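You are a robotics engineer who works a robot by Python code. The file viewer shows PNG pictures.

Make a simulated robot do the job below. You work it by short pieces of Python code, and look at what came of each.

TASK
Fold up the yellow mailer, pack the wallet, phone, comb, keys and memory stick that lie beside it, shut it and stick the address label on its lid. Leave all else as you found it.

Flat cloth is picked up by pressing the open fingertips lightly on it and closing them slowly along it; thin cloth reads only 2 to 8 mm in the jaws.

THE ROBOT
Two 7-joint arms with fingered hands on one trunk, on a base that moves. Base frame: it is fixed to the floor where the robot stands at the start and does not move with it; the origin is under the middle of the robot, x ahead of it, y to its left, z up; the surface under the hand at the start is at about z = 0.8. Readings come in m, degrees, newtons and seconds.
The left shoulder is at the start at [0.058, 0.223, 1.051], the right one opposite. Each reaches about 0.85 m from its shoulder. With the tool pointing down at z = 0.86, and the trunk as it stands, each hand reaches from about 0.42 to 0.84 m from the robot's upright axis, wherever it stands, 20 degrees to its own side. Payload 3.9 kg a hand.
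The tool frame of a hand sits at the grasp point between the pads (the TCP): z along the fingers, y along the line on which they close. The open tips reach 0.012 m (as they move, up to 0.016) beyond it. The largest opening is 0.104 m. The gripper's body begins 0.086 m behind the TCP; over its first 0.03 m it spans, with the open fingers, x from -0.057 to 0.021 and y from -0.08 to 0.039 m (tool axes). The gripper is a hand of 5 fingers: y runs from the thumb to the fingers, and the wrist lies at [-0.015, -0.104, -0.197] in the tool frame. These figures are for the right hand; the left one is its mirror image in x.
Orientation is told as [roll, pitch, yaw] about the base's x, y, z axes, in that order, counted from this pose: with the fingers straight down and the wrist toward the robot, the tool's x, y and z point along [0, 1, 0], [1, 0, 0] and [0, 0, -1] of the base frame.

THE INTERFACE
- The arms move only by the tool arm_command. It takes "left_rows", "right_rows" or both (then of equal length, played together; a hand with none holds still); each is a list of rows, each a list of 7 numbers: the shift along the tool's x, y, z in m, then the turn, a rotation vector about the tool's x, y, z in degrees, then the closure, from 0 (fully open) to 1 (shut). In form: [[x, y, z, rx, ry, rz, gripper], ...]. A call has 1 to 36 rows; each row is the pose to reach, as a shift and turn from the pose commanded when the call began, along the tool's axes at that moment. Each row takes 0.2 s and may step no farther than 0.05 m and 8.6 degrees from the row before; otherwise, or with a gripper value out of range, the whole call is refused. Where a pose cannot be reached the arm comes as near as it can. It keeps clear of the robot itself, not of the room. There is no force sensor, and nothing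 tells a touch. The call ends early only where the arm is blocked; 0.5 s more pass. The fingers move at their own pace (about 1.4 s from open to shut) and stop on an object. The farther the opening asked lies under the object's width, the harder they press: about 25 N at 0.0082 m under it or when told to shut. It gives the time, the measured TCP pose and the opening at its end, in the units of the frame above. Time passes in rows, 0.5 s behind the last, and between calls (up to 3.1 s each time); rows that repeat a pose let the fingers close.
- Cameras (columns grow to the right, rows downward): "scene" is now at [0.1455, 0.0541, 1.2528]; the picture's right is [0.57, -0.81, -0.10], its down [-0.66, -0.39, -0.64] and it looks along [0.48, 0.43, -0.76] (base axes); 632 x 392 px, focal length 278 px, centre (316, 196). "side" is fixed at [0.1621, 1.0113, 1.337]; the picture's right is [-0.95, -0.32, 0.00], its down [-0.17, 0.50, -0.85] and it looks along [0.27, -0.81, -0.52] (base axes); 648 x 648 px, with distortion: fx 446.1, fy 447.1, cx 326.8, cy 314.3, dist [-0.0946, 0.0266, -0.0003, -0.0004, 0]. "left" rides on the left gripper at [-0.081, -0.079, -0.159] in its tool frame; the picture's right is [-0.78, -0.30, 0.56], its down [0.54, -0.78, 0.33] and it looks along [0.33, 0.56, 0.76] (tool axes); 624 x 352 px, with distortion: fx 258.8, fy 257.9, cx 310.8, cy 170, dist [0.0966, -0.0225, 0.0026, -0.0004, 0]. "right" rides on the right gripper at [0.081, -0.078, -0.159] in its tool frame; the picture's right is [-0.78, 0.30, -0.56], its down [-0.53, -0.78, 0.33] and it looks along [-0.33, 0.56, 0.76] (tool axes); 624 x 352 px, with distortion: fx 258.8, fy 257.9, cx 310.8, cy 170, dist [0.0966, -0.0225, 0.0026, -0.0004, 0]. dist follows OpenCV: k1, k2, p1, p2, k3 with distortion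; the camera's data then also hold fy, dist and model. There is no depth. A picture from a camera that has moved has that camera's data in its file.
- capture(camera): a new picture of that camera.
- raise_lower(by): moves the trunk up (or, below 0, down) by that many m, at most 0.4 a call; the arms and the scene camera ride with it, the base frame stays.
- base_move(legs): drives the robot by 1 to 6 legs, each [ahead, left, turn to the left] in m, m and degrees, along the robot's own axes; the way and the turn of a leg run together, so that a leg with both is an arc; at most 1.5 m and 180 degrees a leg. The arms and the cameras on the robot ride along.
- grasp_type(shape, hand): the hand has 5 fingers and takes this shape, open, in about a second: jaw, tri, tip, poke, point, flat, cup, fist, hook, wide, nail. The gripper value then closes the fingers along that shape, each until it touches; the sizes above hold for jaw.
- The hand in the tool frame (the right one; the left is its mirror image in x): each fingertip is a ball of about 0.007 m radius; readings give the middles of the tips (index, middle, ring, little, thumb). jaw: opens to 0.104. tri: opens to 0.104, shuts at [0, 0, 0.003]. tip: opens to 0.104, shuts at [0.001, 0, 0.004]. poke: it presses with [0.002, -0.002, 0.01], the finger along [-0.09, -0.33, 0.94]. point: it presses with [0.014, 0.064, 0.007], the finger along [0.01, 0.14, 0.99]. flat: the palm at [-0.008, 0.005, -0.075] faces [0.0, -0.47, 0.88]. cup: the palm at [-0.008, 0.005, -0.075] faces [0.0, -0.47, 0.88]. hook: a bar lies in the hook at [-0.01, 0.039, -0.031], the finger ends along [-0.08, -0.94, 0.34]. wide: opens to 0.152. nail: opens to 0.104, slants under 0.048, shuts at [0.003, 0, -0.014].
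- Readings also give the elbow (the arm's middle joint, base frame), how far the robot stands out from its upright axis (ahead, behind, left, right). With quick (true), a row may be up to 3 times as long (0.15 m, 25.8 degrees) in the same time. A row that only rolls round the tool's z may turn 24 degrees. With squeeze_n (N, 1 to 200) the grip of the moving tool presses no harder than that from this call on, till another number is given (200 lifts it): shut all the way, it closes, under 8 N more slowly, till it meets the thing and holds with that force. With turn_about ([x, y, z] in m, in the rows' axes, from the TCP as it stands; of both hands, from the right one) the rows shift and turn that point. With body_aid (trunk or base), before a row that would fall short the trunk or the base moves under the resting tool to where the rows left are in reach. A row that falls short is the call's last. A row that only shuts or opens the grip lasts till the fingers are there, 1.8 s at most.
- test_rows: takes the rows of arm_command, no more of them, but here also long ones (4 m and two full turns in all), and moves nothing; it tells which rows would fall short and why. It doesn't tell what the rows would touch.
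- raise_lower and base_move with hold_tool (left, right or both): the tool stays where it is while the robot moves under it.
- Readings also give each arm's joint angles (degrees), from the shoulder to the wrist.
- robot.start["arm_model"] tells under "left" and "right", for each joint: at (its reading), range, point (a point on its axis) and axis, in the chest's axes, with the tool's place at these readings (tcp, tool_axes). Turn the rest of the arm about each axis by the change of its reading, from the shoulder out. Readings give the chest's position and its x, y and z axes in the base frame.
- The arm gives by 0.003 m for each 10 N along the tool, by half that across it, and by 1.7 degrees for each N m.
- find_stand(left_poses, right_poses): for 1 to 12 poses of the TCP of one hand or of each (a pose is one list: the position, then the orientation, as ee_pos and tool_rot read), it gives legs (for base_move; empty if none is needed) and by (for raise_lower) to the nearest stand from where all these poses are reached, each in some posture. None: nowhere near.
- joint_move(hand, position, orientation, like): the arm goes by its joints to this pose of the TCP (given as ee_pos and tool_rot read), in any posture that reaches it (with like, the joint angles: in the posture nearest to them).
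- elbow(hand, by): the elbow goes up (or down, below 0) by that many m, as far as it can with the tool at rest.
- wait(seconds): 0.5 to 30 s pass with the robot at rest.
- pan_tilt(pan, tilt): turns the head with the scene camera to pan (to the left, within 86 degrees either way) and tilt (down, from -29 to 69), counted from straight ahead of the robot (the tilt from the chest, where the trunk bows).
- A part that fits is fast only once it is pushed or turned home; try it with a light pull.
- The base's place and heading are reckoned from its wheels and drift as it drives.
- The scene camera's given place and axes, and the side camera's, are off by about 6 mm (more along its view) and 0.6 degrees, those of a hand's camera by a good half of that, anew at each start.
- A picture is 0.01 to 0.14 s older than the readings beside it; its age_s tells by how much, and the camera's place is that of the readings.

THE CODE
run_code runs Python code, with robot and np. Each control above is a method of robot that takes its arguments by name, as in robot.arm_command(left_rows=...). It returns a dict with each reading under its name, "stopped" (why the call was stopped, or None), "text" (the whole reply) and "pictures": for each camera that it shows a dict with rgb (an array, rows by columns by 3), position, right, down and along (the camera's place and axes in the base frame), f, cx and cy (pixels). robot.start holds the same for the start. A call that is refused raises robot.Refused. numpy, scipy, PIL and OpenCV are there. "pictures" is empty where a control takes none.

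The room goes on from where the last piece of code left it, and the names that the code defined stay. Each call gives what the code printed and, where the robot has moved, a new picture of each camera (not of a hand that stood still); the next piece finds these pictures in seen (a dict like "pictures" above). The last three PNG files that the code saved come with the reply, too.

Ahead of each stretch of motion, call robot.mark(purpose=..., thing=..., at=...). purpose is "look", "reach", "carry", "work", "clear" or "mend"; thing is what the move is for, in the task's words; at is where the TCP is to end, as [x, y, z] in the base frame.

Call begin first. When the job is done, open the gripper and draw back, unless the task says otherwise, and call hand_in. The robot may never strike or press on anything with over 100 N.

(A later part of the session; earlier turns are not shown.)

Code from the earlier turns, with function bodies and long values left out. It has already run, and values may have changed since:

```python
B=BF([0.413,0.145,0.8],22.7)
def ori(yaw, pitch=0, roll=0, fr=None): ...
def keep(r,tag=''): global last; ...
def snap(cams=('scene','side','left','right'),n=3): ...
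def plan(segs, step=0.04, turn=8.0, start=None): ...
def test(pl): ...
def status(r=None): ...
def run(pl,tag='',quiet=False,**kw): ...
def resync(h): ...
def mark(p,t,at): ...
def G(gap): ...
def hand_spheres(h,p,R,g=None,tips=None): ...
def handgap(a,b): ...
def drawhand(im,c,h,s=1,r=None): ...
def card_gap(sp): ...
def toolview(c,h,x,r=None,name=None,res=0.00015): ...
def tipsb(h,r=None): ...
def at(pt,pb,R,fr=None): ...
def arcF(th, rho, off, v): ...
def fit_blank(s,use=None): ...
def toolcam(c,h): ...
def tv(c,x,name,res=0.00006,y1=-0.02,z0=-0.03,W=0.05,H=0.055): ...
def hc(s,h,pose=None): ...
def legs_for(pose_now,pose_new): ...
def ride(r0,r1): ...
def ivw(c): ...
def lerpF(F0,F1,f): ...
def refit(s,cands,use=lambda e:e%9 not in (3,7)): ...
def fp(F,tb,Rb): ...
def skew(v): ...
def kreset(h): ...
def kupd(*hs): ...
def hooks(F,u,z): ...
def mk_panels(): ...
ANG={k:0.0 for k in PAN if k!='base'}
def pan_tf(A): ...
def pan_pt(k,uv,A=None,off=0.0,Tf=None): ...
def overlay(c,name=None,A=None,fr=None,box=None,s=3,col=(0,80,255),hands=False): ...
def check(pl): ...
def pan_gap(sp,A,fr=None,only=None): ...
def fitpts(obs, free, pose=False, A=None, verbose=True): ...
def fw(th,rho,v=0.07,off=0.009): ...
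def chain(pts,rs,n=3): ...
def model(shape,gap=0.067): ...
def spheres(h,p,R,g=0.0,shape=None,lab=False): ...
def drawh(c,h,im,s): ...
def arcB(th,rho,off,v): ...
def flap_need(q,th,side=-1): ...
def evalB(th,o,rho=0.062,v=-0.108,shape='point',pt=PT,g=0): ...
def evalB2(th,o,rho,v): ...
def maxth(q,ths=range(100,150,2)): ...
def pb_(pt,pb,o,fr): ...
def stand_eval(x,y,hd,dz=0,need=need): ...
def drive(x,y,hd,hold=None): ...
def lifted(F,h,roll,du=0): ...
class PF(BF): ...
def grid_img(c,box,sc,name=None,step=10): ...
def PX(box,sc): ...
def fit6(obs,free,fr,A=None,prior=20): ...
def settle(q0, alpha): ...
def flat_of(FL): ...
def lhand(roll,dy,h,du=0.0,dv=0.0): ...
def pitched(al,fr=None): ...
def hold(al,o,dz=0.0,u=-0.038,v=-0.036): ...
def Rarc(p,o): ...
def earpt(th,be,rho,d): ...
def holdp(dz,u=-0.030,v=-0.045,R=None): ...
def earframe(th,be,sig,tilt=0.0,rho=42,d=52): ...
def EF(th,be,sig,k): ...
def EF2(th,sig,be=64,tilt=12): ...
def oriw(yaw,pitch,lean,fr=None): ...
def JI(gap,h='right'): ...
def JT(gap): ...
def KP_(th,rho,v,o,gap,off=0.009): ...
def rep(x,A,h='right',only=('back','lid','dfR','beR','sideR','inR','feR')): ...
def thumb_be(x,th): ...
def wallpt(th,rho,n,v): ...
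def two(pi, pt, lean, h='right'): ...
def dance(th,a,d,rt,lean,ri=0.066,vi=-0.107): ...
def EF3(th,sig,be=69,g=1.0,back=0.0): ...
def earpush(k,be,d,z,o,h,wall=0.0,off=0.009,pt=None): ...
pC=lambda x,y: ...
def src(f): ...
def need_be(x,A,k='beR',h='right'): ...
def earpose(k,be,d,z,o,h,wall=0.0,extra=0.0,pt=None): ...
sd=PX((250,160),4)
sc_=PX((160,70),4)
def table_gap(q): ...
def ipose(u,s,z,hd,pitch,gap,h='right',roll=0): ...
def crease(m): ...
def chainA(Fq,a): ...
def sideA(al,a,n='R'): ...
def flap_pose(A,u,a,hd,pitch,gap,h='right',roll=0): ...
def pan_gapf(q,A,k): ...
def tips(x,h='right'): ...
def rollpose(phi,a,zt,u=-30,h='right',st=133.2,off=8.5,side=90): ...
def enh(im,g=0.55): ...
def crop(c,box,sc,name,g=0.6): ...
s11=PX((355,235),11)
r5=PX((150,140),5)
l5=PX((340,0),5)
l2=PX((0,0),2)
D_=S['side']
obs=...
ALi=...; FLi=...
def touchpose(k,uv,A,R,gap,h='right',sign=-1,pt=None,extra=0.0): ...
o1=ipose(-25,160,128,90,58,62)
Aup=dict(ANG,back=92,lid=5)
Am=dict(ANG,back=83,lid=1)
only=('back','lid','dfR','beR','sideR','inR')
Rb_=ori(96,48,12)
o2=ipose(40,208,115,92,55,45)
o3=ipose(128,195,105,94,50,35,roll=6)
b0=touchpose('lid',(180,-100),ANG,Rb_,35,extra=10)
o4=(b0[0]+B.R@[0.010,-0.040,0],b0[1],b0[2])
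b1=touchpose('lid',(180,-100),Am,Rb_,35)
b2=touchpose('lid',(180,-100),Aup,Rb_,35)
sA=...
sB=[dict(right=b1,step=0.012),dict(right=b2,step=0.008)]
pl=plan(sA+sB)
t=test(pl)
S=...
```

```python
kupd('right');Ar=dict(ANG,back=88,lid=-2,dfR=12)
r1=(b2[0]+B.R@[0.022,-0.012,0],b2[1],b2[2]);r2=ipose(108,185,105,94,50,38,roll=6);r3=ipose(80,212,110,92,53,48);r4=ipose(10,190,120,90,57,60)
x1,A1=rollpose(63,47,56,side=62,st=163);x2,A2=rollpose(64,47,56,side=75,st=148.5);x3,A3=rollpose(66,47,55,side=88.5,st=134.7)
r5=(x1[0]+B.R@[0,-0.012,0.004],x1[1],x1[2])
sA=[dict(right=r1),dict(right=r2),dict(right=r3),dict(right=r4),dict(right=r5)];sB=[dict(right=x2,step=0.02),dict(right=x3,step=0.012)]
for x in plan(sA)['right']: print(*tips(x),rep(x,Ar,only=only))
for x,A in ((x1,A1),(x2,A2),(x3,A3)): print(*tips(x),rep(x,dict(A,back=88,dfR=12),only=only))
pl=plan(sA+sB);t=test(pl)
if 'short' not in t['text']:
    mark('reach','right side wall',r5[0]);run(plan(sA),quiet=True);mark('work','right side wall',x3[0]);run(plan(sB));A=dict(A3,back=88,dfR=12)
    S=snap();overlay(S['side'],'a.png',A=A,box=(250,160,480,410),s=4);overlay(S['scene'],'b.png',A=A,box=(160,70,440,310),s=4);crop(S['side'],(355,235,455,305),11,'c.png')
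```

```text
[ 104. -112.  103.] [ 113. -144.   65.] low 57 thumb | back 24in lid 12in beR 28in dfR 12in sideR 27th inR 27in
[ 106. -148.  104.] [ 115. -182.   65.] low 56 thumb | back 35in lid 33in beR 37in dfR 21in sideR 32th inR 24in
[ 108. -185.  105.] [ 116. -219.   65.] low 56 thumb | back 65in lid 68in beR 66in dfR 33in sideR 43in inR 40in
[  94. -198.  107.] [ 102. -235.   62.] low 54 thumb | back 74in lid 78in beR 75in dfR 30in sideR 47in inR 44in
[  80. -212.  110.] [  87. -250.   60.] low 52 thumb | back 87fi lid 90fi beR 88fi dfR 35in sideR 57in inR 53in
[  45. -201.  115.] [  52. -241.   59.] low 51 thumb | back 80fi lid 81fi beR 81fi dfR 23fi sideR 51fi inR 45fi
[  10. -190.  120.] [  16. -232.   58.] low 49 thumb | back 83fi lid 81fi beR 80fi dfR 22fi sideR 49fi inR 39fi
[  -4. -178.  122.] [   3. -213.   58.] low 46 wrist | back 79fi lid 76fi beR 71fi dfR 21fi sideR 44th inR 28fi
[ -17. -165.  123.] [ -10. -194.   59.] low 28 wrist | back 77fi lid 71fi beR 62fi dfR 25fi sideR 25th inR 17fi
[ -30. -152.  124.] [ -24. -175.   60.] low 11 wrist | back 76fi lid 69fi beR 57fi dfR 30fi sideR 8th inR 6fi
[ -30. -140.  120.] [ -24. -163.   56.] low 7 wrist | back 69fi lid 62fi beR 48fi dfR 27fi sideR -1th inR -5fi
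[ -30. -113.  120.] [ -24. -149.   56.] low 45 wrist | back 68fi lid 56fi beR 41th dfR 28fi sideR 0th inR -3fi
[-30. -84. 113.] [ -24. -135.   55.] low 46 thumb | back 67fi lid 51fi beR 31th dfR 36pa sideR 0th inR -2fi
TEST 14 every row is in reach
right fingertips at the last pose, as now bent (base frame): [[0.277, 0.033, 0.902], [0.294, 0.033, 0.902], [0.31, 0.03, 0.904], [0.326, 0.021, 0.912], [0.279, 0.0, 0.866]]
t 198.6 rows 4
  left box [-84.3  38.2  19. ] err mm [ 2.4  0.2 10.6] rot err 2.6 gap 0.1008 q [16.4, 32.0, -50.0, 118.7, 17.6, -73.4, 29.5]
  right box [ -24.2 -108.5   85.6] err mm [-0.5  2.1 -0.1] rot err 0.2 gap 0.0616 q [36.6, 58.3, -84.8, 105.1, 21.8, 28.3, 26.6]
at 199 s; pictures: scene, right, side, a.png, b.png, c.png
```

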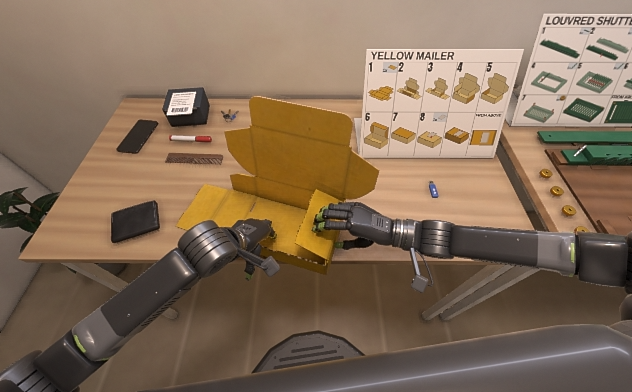

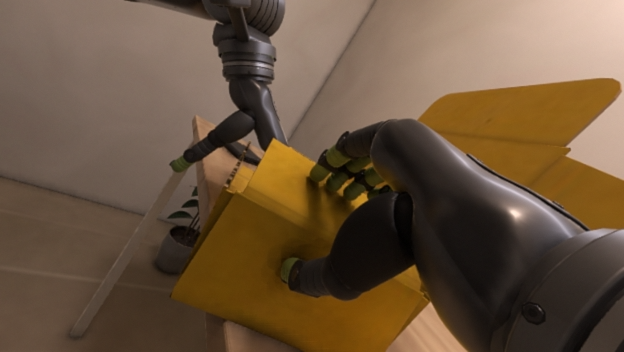

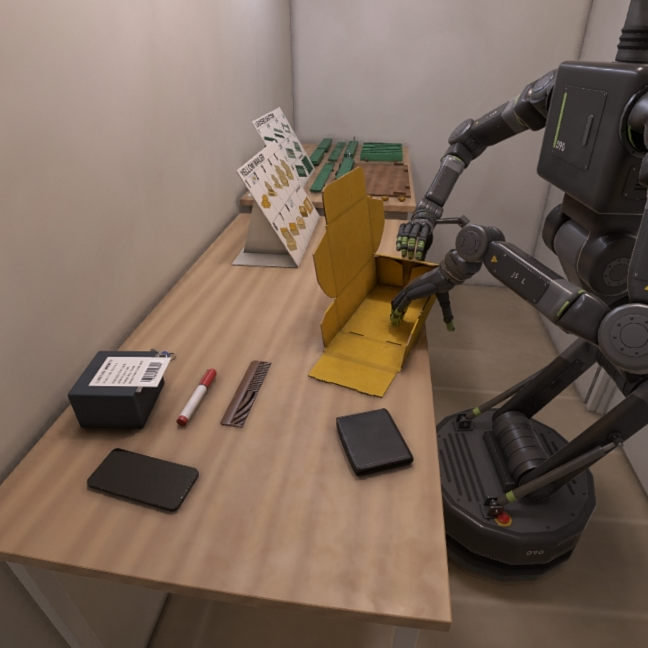

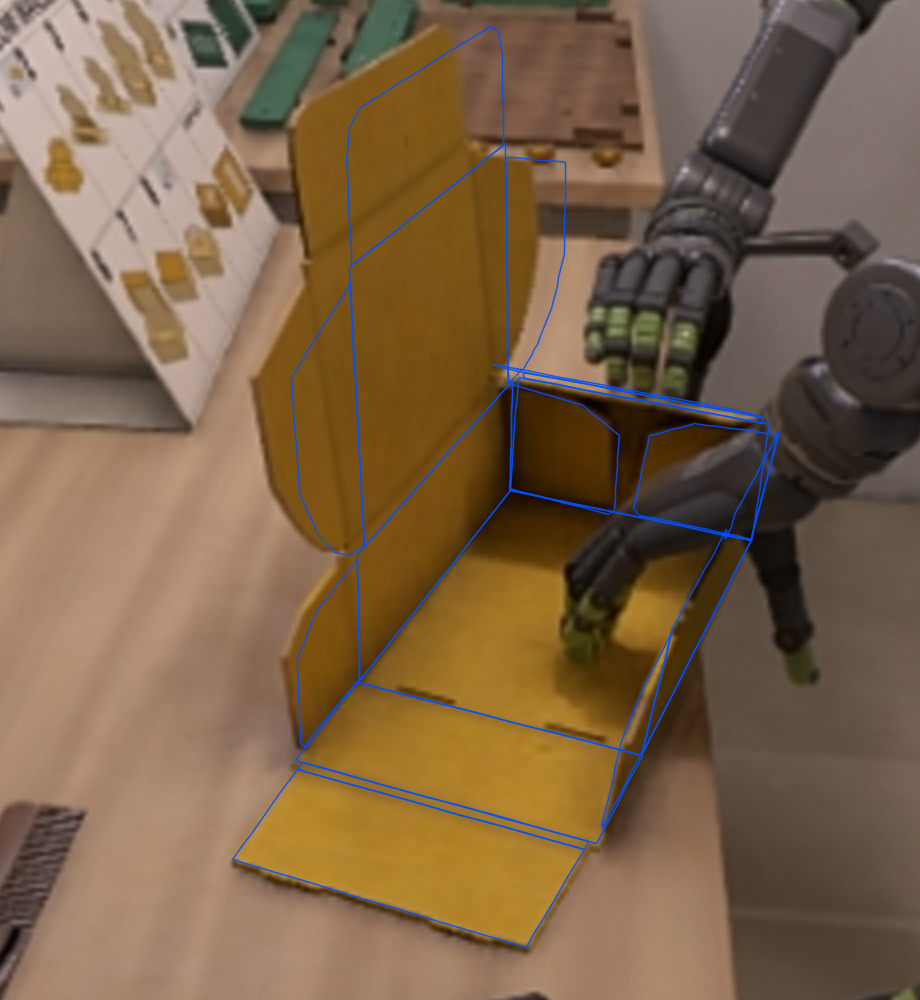

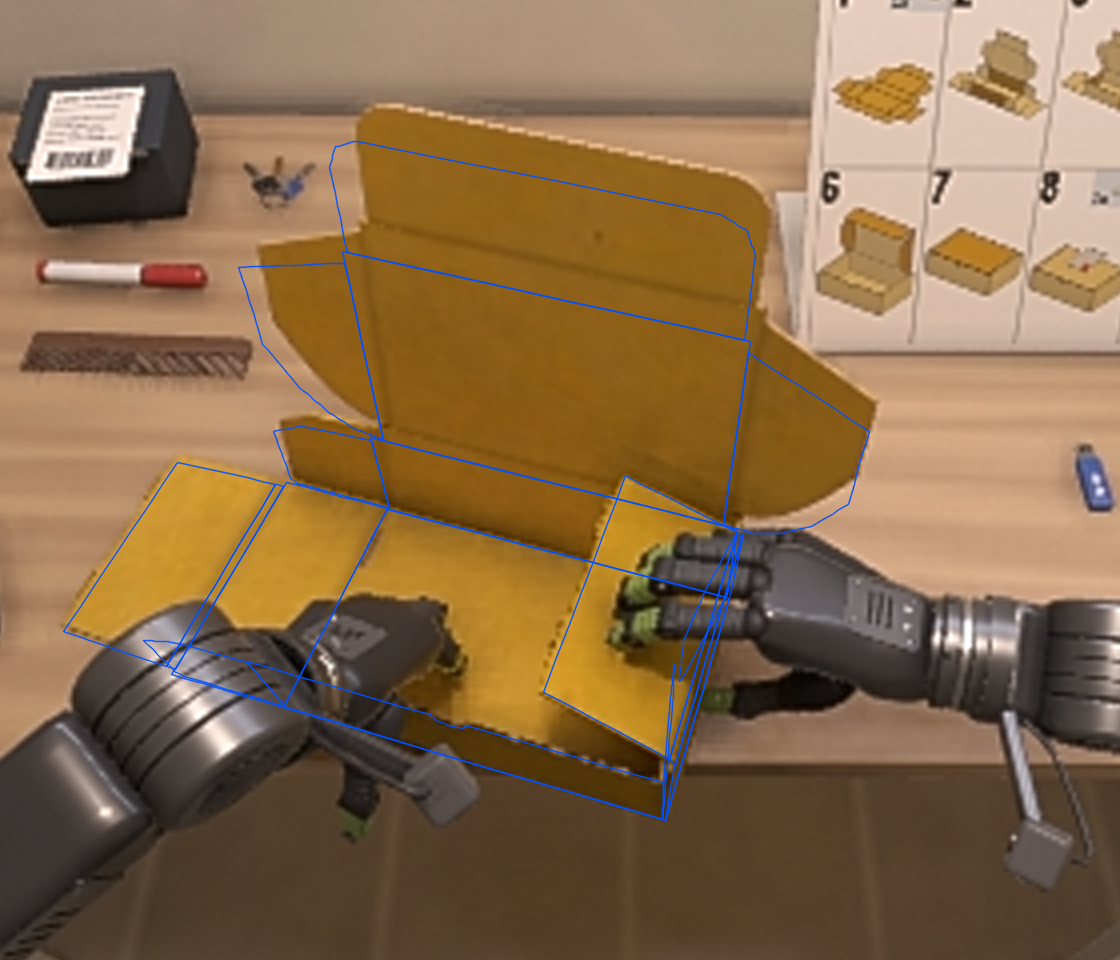

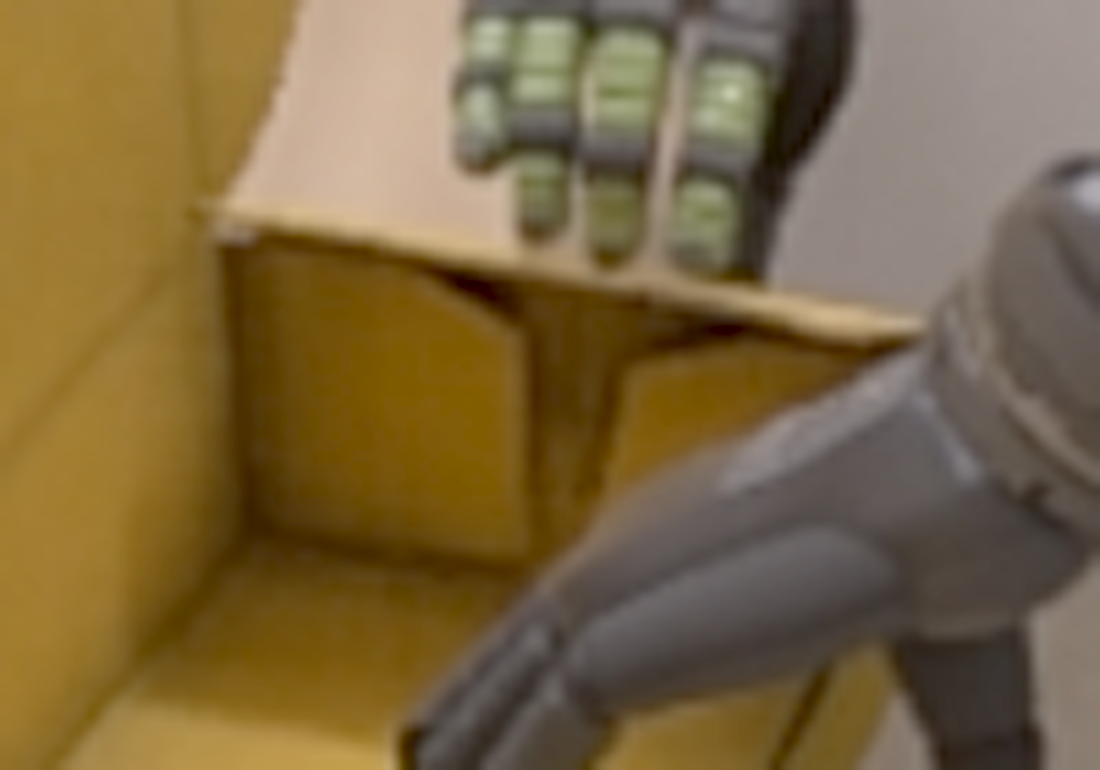

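```python
kupd('right');ANG.update(back=81.5,dfR=15)
RO=[]
for phi,a,zt,st,sd_ in [(85,48,52,134.7,88.5),(105,48,48,134.5,88.7),(122,48,45,134.3,89),(140,47,42,134,89.3),(157,46,39,133.5,89.7),(170,45,37,133.2,90),(181,45,36,133,90)]:
    RO.append(rollpose(phi,a,zt,st=st,side=sd_))
pl=plan([dict(right=x,step=0.010,turn=5) for x,_ in RO[:3]]);t=test(pl)
if 'short' not in t['text']:
    A=RO[2][1];mark('work','right inner side flap',RO[2][0][0]);run(pl)
    S=snap();overlay(S['scene'],'b.png',A=A,box=(240,150,400,300),s=6);crop(S['side'],(355,235,455,305),11,'a.png');overlay(S['left'],'c.png',A=A,s=2)
```

```text
TEST 8 every row is in reach
right fingertips at the last pose, as now bent (base frame): [[0.279, 0.057, 0.867], [0.296, 0.056, 0.867], [0.313, 0.052, 0.87], [0.328, 0.05, 0.882], [0.278, -0.016, 0.843]]
t 200.7 rows 8
  left box [-83.9  38.   18.8] err mm [ 2.7 -0.1 10.4] rot err 2.6 gap 0.1005 q [16.4, 32.0, -50.1, 118.7, 17.7, -73.3, 29.4]
  right box [ -23.1 -106.3   60. ] err mm [ 0.9 -1.7  2.5] rot err 0.4 gap 0.0464 q [66.2, 54.4, -109.9, 116.3, 22.9, -8.3, 38.5]
at 201 s; pictures: scene, right, side, b.png, a.png, c.png
```

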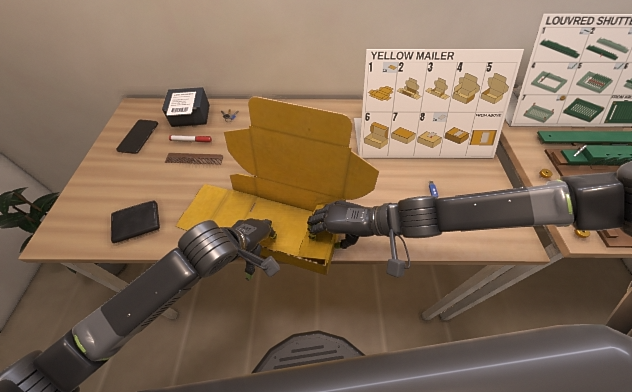

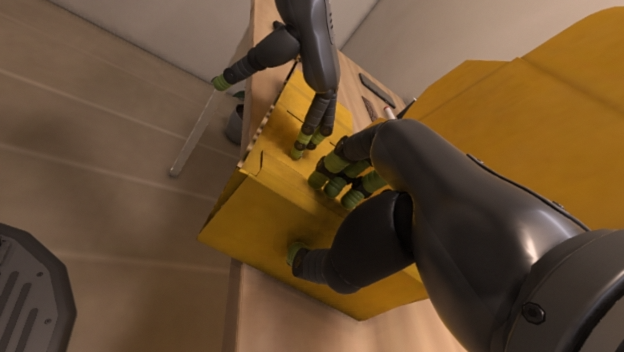

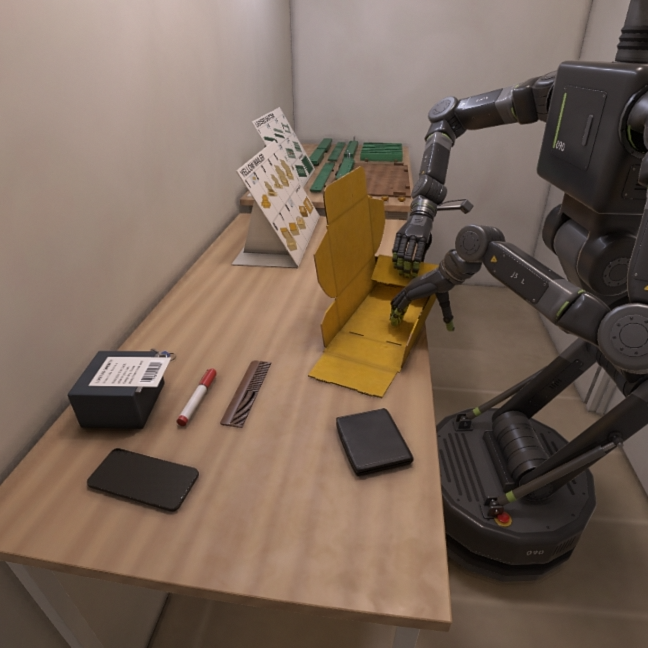

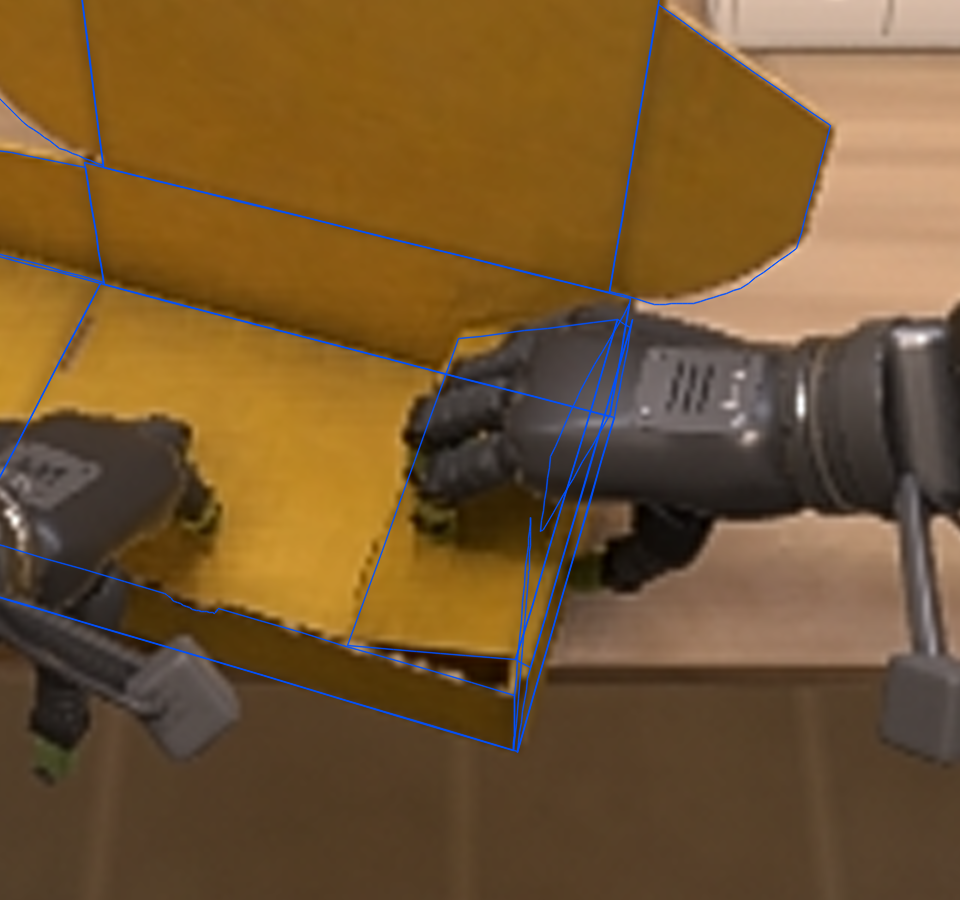

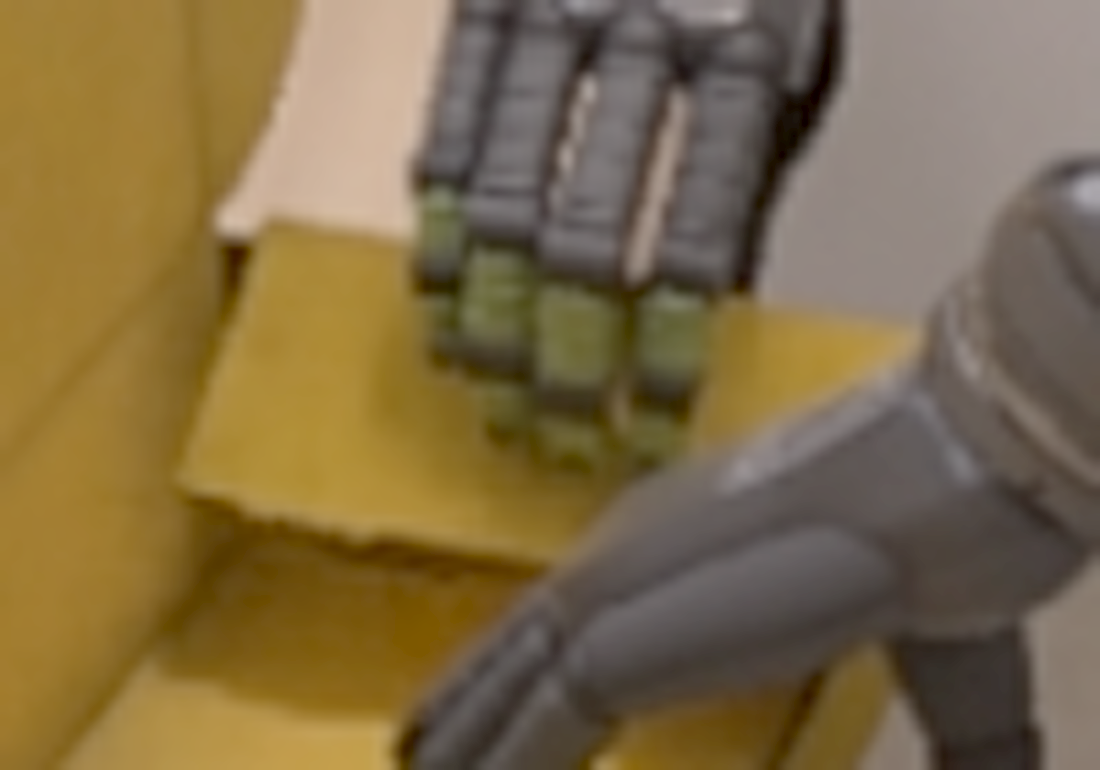

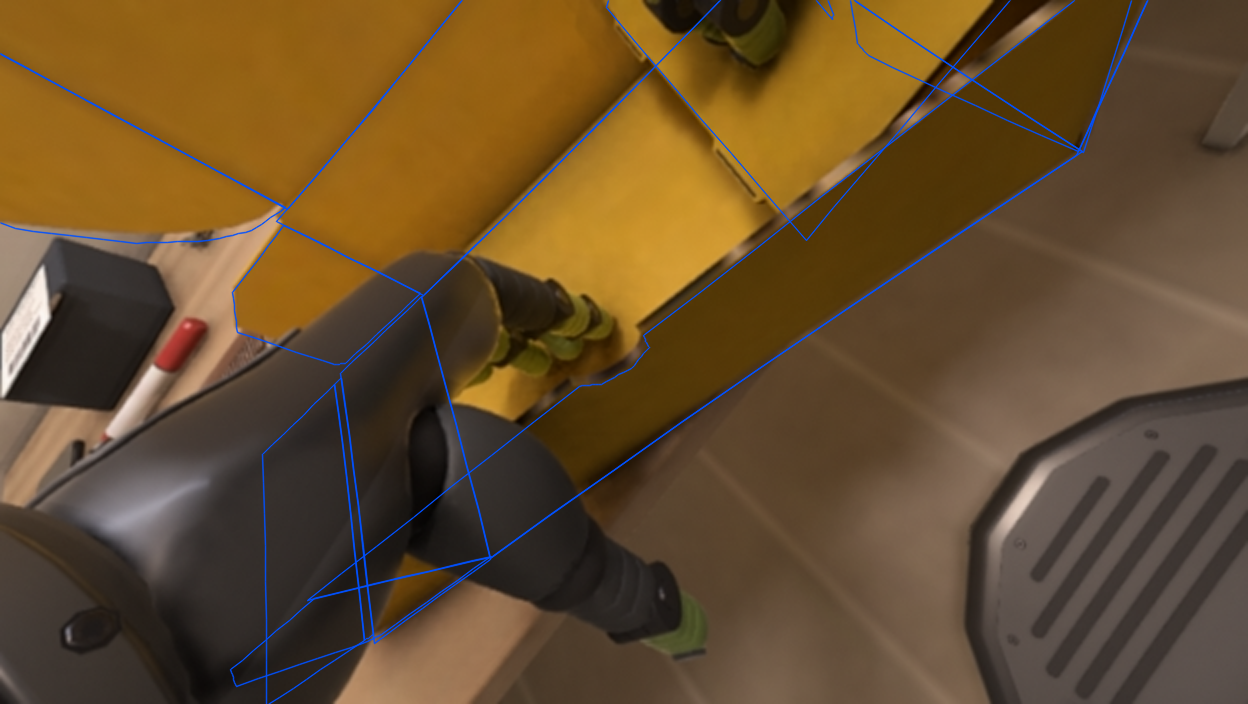

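```python
x148=rollpose(148,46.5,40.5,st=133.8,side=89.5)
pl=plan([dict(right=RO[3][0],step=0.008,turn=4),dict(right=x148[0],n=2)]);t=test(pl)
if 'short' not in t['text']:
    A=x148[1];mark('work','right inner side flap',x148[0][0]);run(pl);print(last['right_fingertips'])
    S=snap();overlay(S['scene'],'b.png',A=A,box=(240,150,400,300),s=6);crop(S['side'],(355,235,455,305),11,'a.png');overlay(S['left'],'c.png',A=A,s=2)
```

```text
TEST 5 every row is in reach
right fingertips at the last pose, as now bent (base frame): [[0.278, 0.045, 0.847], [0.295, 0.045, 0.847], [0.312, 0.041, 0.851], [0.326, 0.039, 0.862], [0.278, -0.013, 0.84]]
t 202.2 rows 5
  left box [-84.   38.1  19. ] err mm [ 2.7  0.  10.6] rot err 2.6 gap 0.1006 q [16.4, 32.0, -50.0, 118.7, 17.7, -73.4, 29.4]
  right box [ -23.8 -110.8   45.5] err mm [ 0.2 -0.9 -0.5] rot err 0.3 gap 0.0352 q [76.3, 48.3, -119.2, 117.0, 31.2, -18.6, 38.4]
[[0.0059, 0.0227, 0.0034], [-0.0112, 0.0255, 0.0026], [-0.0275, 0.0238, -0.0003], [-0.0428, 0.0238, -0.012], [0.0004, -0.0207, 0.0017]]
at 203 s; pictures: scene, right, side, b.png, a.png, c.png
```

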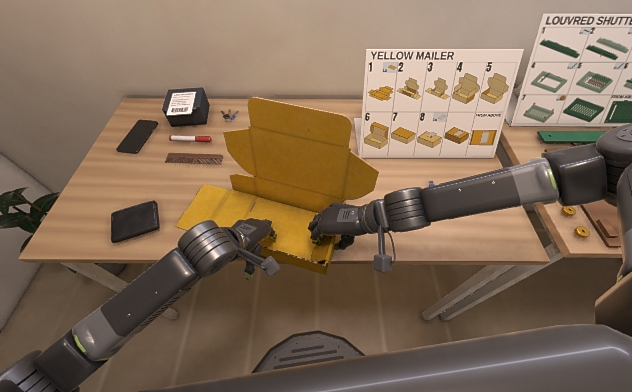

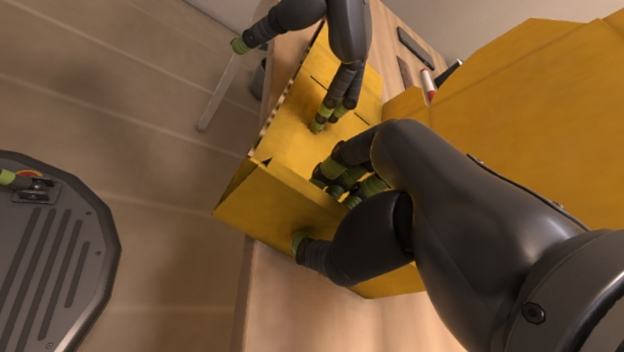

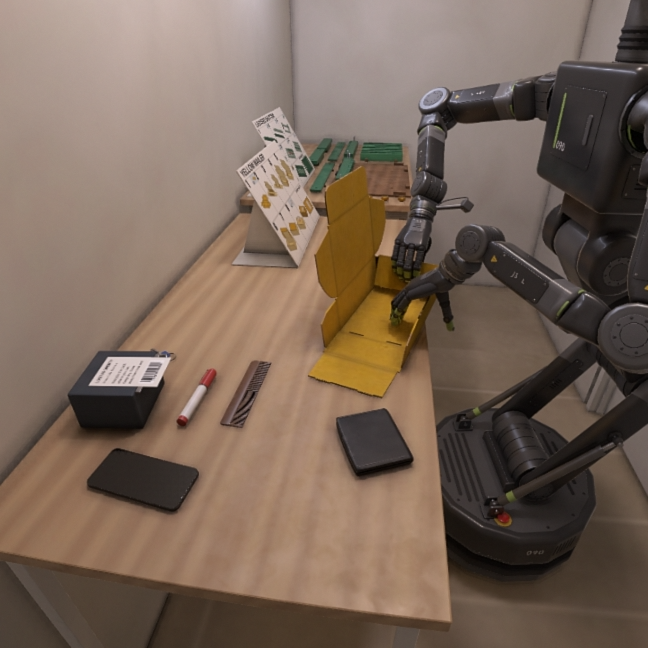

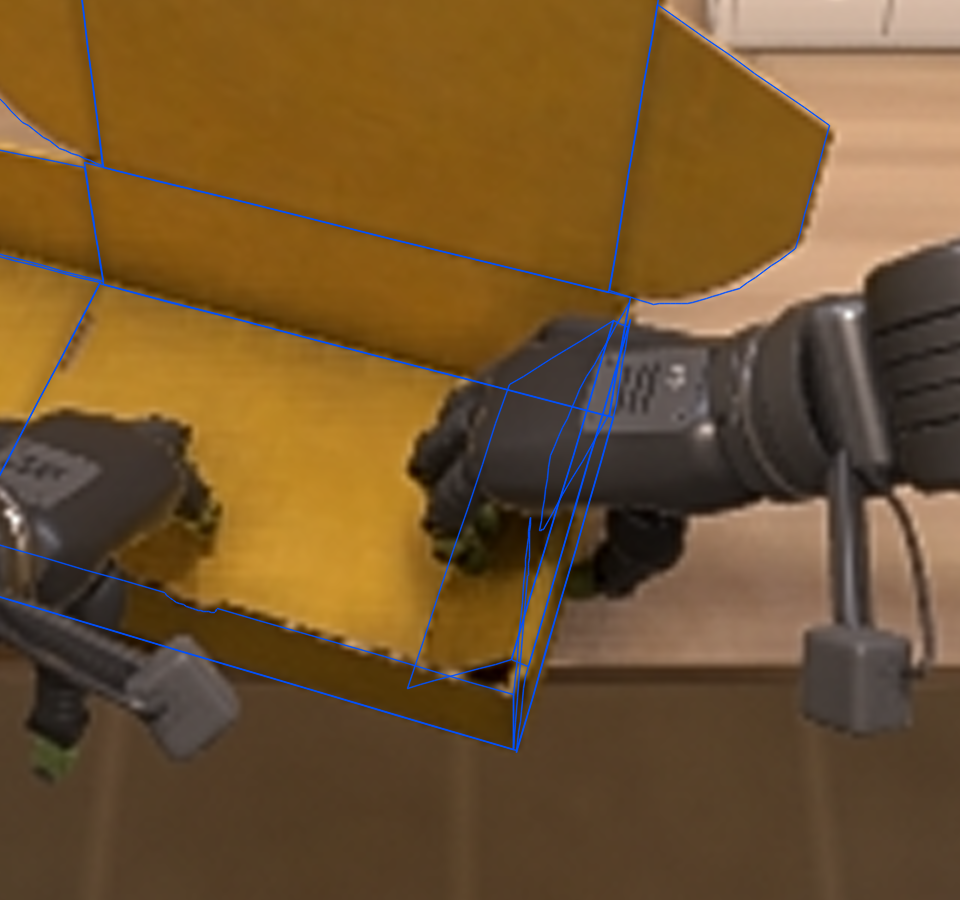

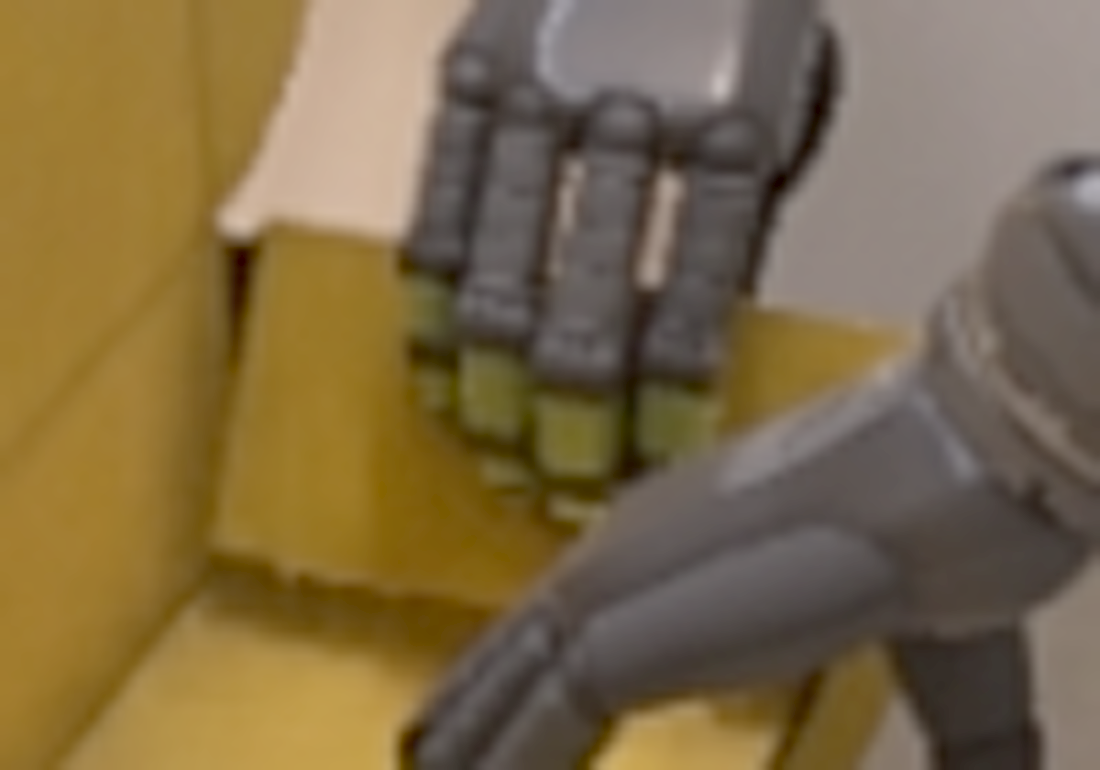

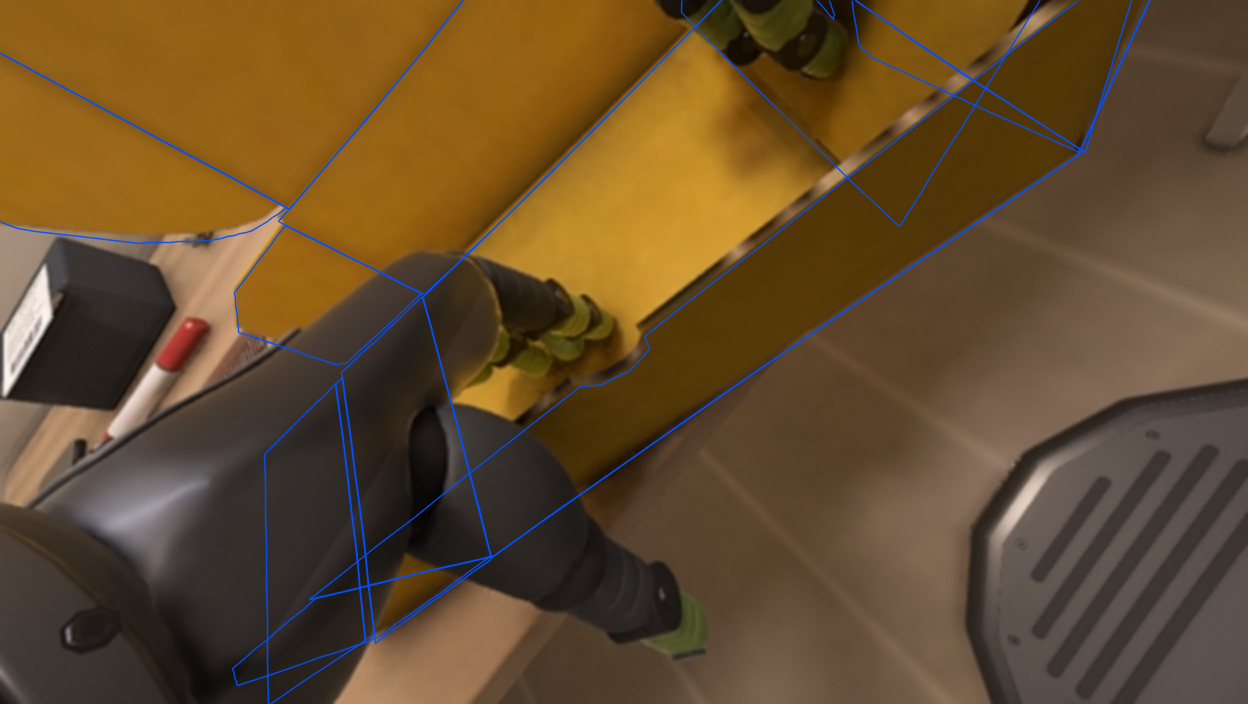

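```python
xe=RO[6][0];xe2=(xe[0],xe[1],G(0.002))
pl=plan([dict(right=RO[4][0],n=2),dict(right=RO[5][0],n=2),dict(right=xe,n=2),dict(right=xe2,n=2)]);t=test(pl)
if 'short' not in t['text']:
    A=RO[6][1];mark('work','right inner side flap',xe[0]);run(pl,squeeze_n=22);print(last['right_fingertips'])
    S=snap();overlay(S['scene'],'b.png',A=A,box=(240,150,400,300),s=6);crop(S['side'],(355,235,455,305),11,'a.png');crop(S['left'],(300,0,624,200),4,'c.png')
```

```text
TEST 8 every row is in reach
right fingertips at the last pose, as now bent (base frame): [[0.276, 0.025, 0.834], [0.293, 0.025, 0.834], [0.309, 0.023, 0.838], [0.325, 0.022, 0.85], [0.278, -0.017, 0.837]]
t 204.3 rows 8
  left box [-84.3  38.6  18.7] err mm [ 2.4  0.6 10.3] rot err 2.7 gap 0.1008 q [16.4, 32.0, -50.1, 118.7, 17.8, -73.3, 29.4]
  right box [ -22.6 -116.6   44.2] err mm [1.4 4.2 6.7] rot err 1.0 gap 0.0251 q [83.4, 42.4, -124.5, 117.6, 39.6, -27.2, 36.9]
[[0.0062, 0.0203, 0.0034], [-0.0102, 0.0202, 0.0033], [-0.0269, 0.0188, 0.0], [-0.0432, 0.0178, -0.012], [0.0012, -0.0153, 0.0024]]
at 204 s; pictures: scene, right, side, b.png, a.png, c.png
```

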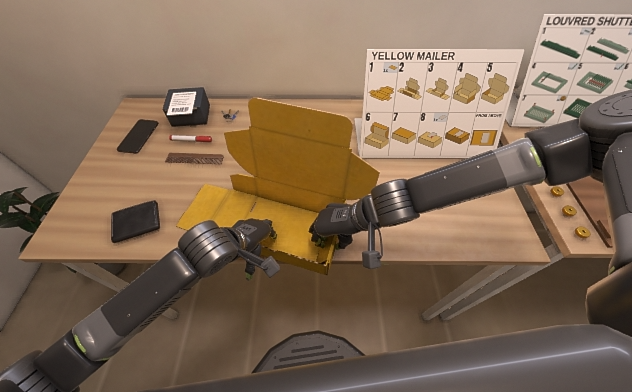

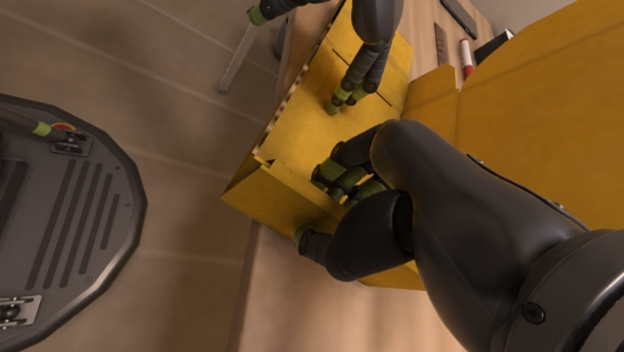

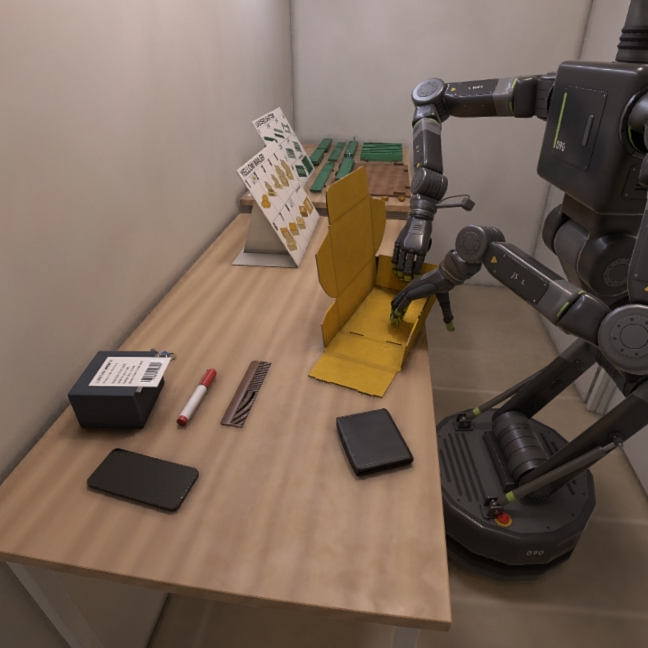

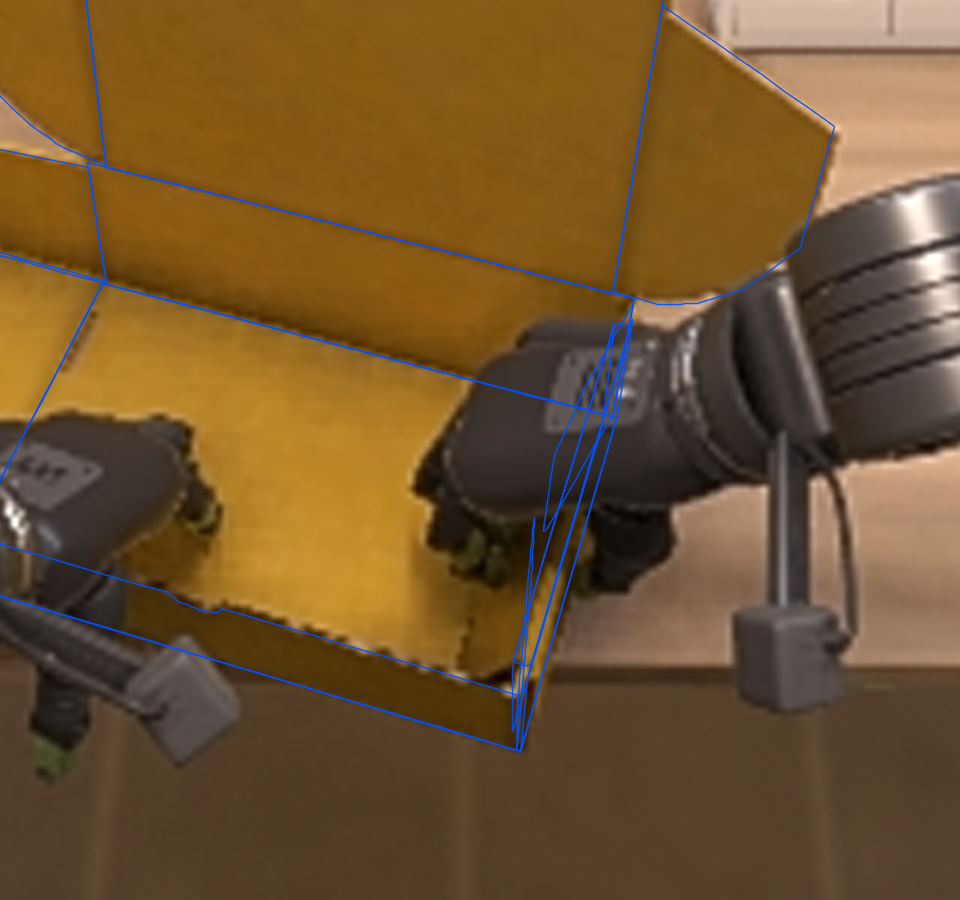

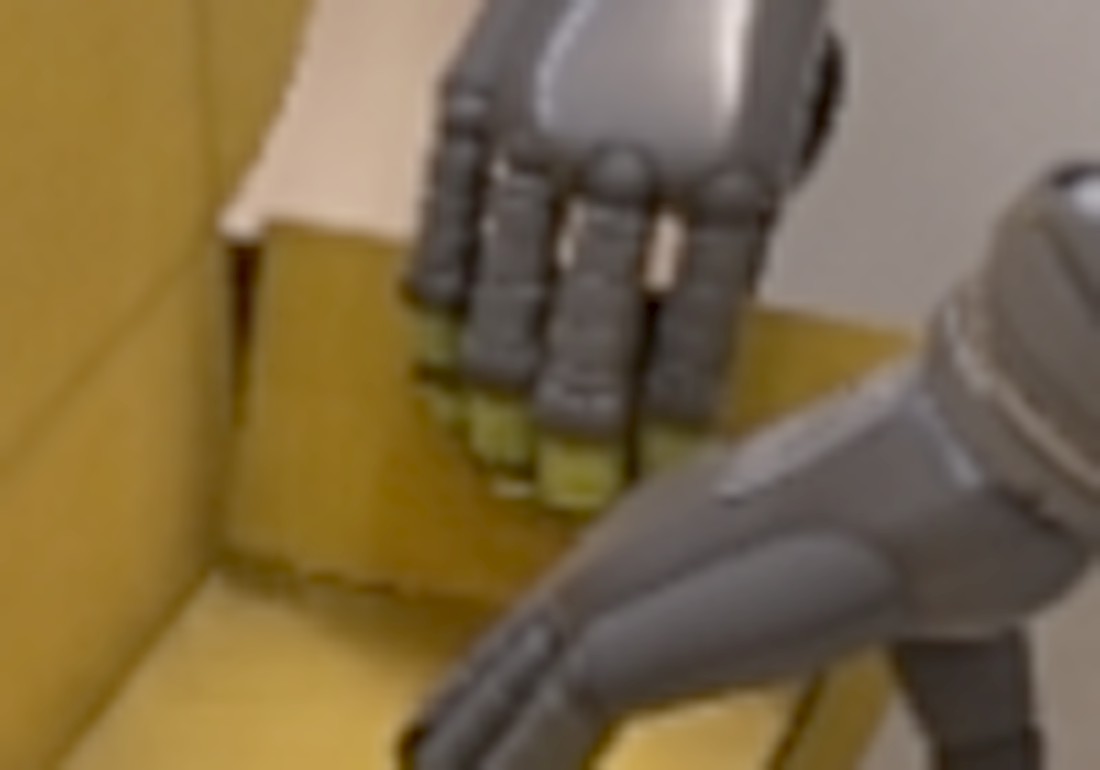

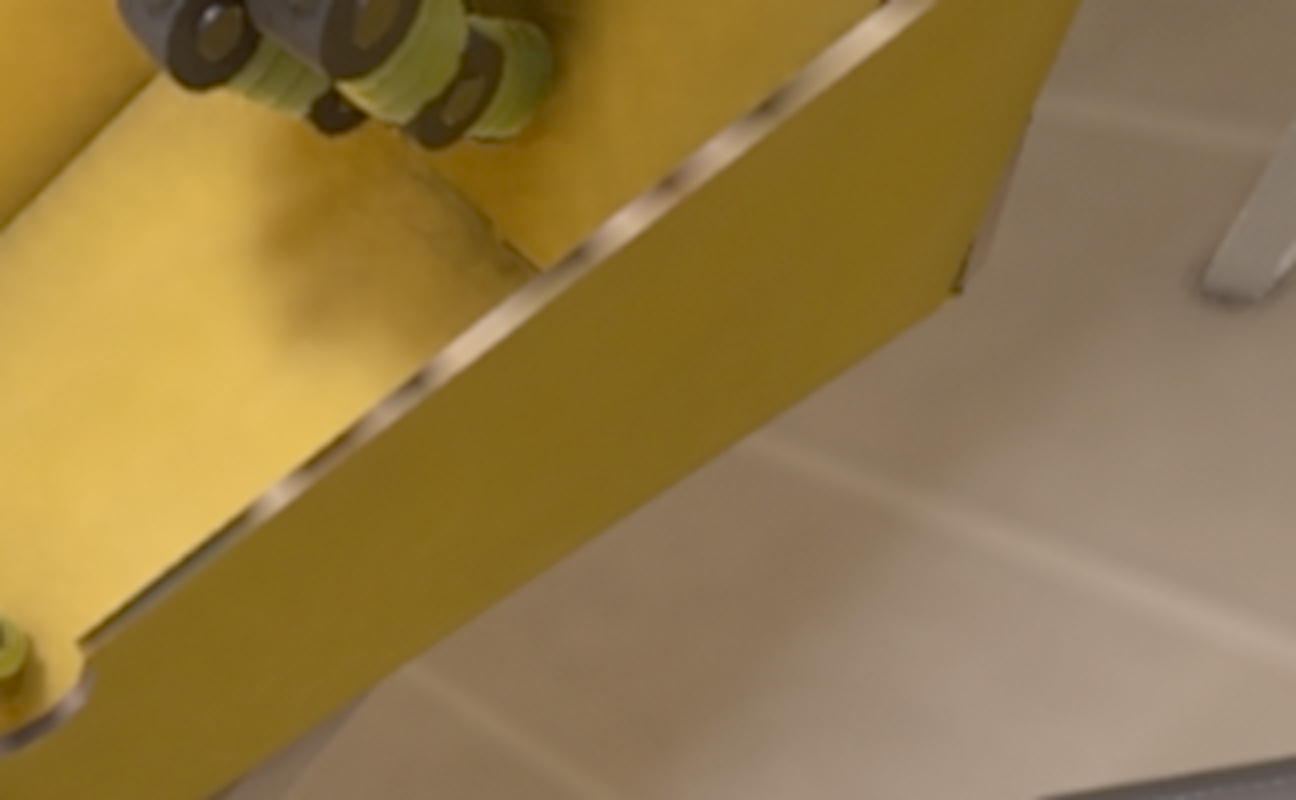

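```python
xu=(xe[0]+B.R@[0,0.001,0.009],xe[1],G(0.002))
pl=plan([dict(right=xu,n=2),dict(right=xu,n=1)])
mark('work','right inner side flap',xu[0]);run(pl,squeeze_n=28);print(last['right_fingertips'])
S=snap();overlay(S['scene'],'b.png',A=A,box=(240,150,400,300),s=6);crop(S['side'],(355,235,455,305),11,'a.png');crop(S['left'],(300,0,624,200),4,'c.png')
```

```text
t 205.2 rows 3
  left box [-82.2  38.2  18.8] err mm [ 4.5  0.1 10.4] rot err 2.7 gap 0.1009 q [16.4, 32.0, -50.1, 118.8, 17.8, -73.2, 29.4]
  right box [ -23.  -117.9   44.1] err mm [ 1.   1.9 -2.4] rot err 0.5 gap 0.0226 q [83.9, 42.3, -124.6, 117.9, 40.4, -27.6, 36.8]
[[0.006, 0.0194, 0.004], [-0.0102, 0.0202, 0.0033], [-0.0269, 0.0188, 0.0], [-0.0432, 0.0178, -0.012], [0.0004, -0.014, 0.0022]]
at 205 s; pictures: scene, side, b.png, a.png, c.png
```

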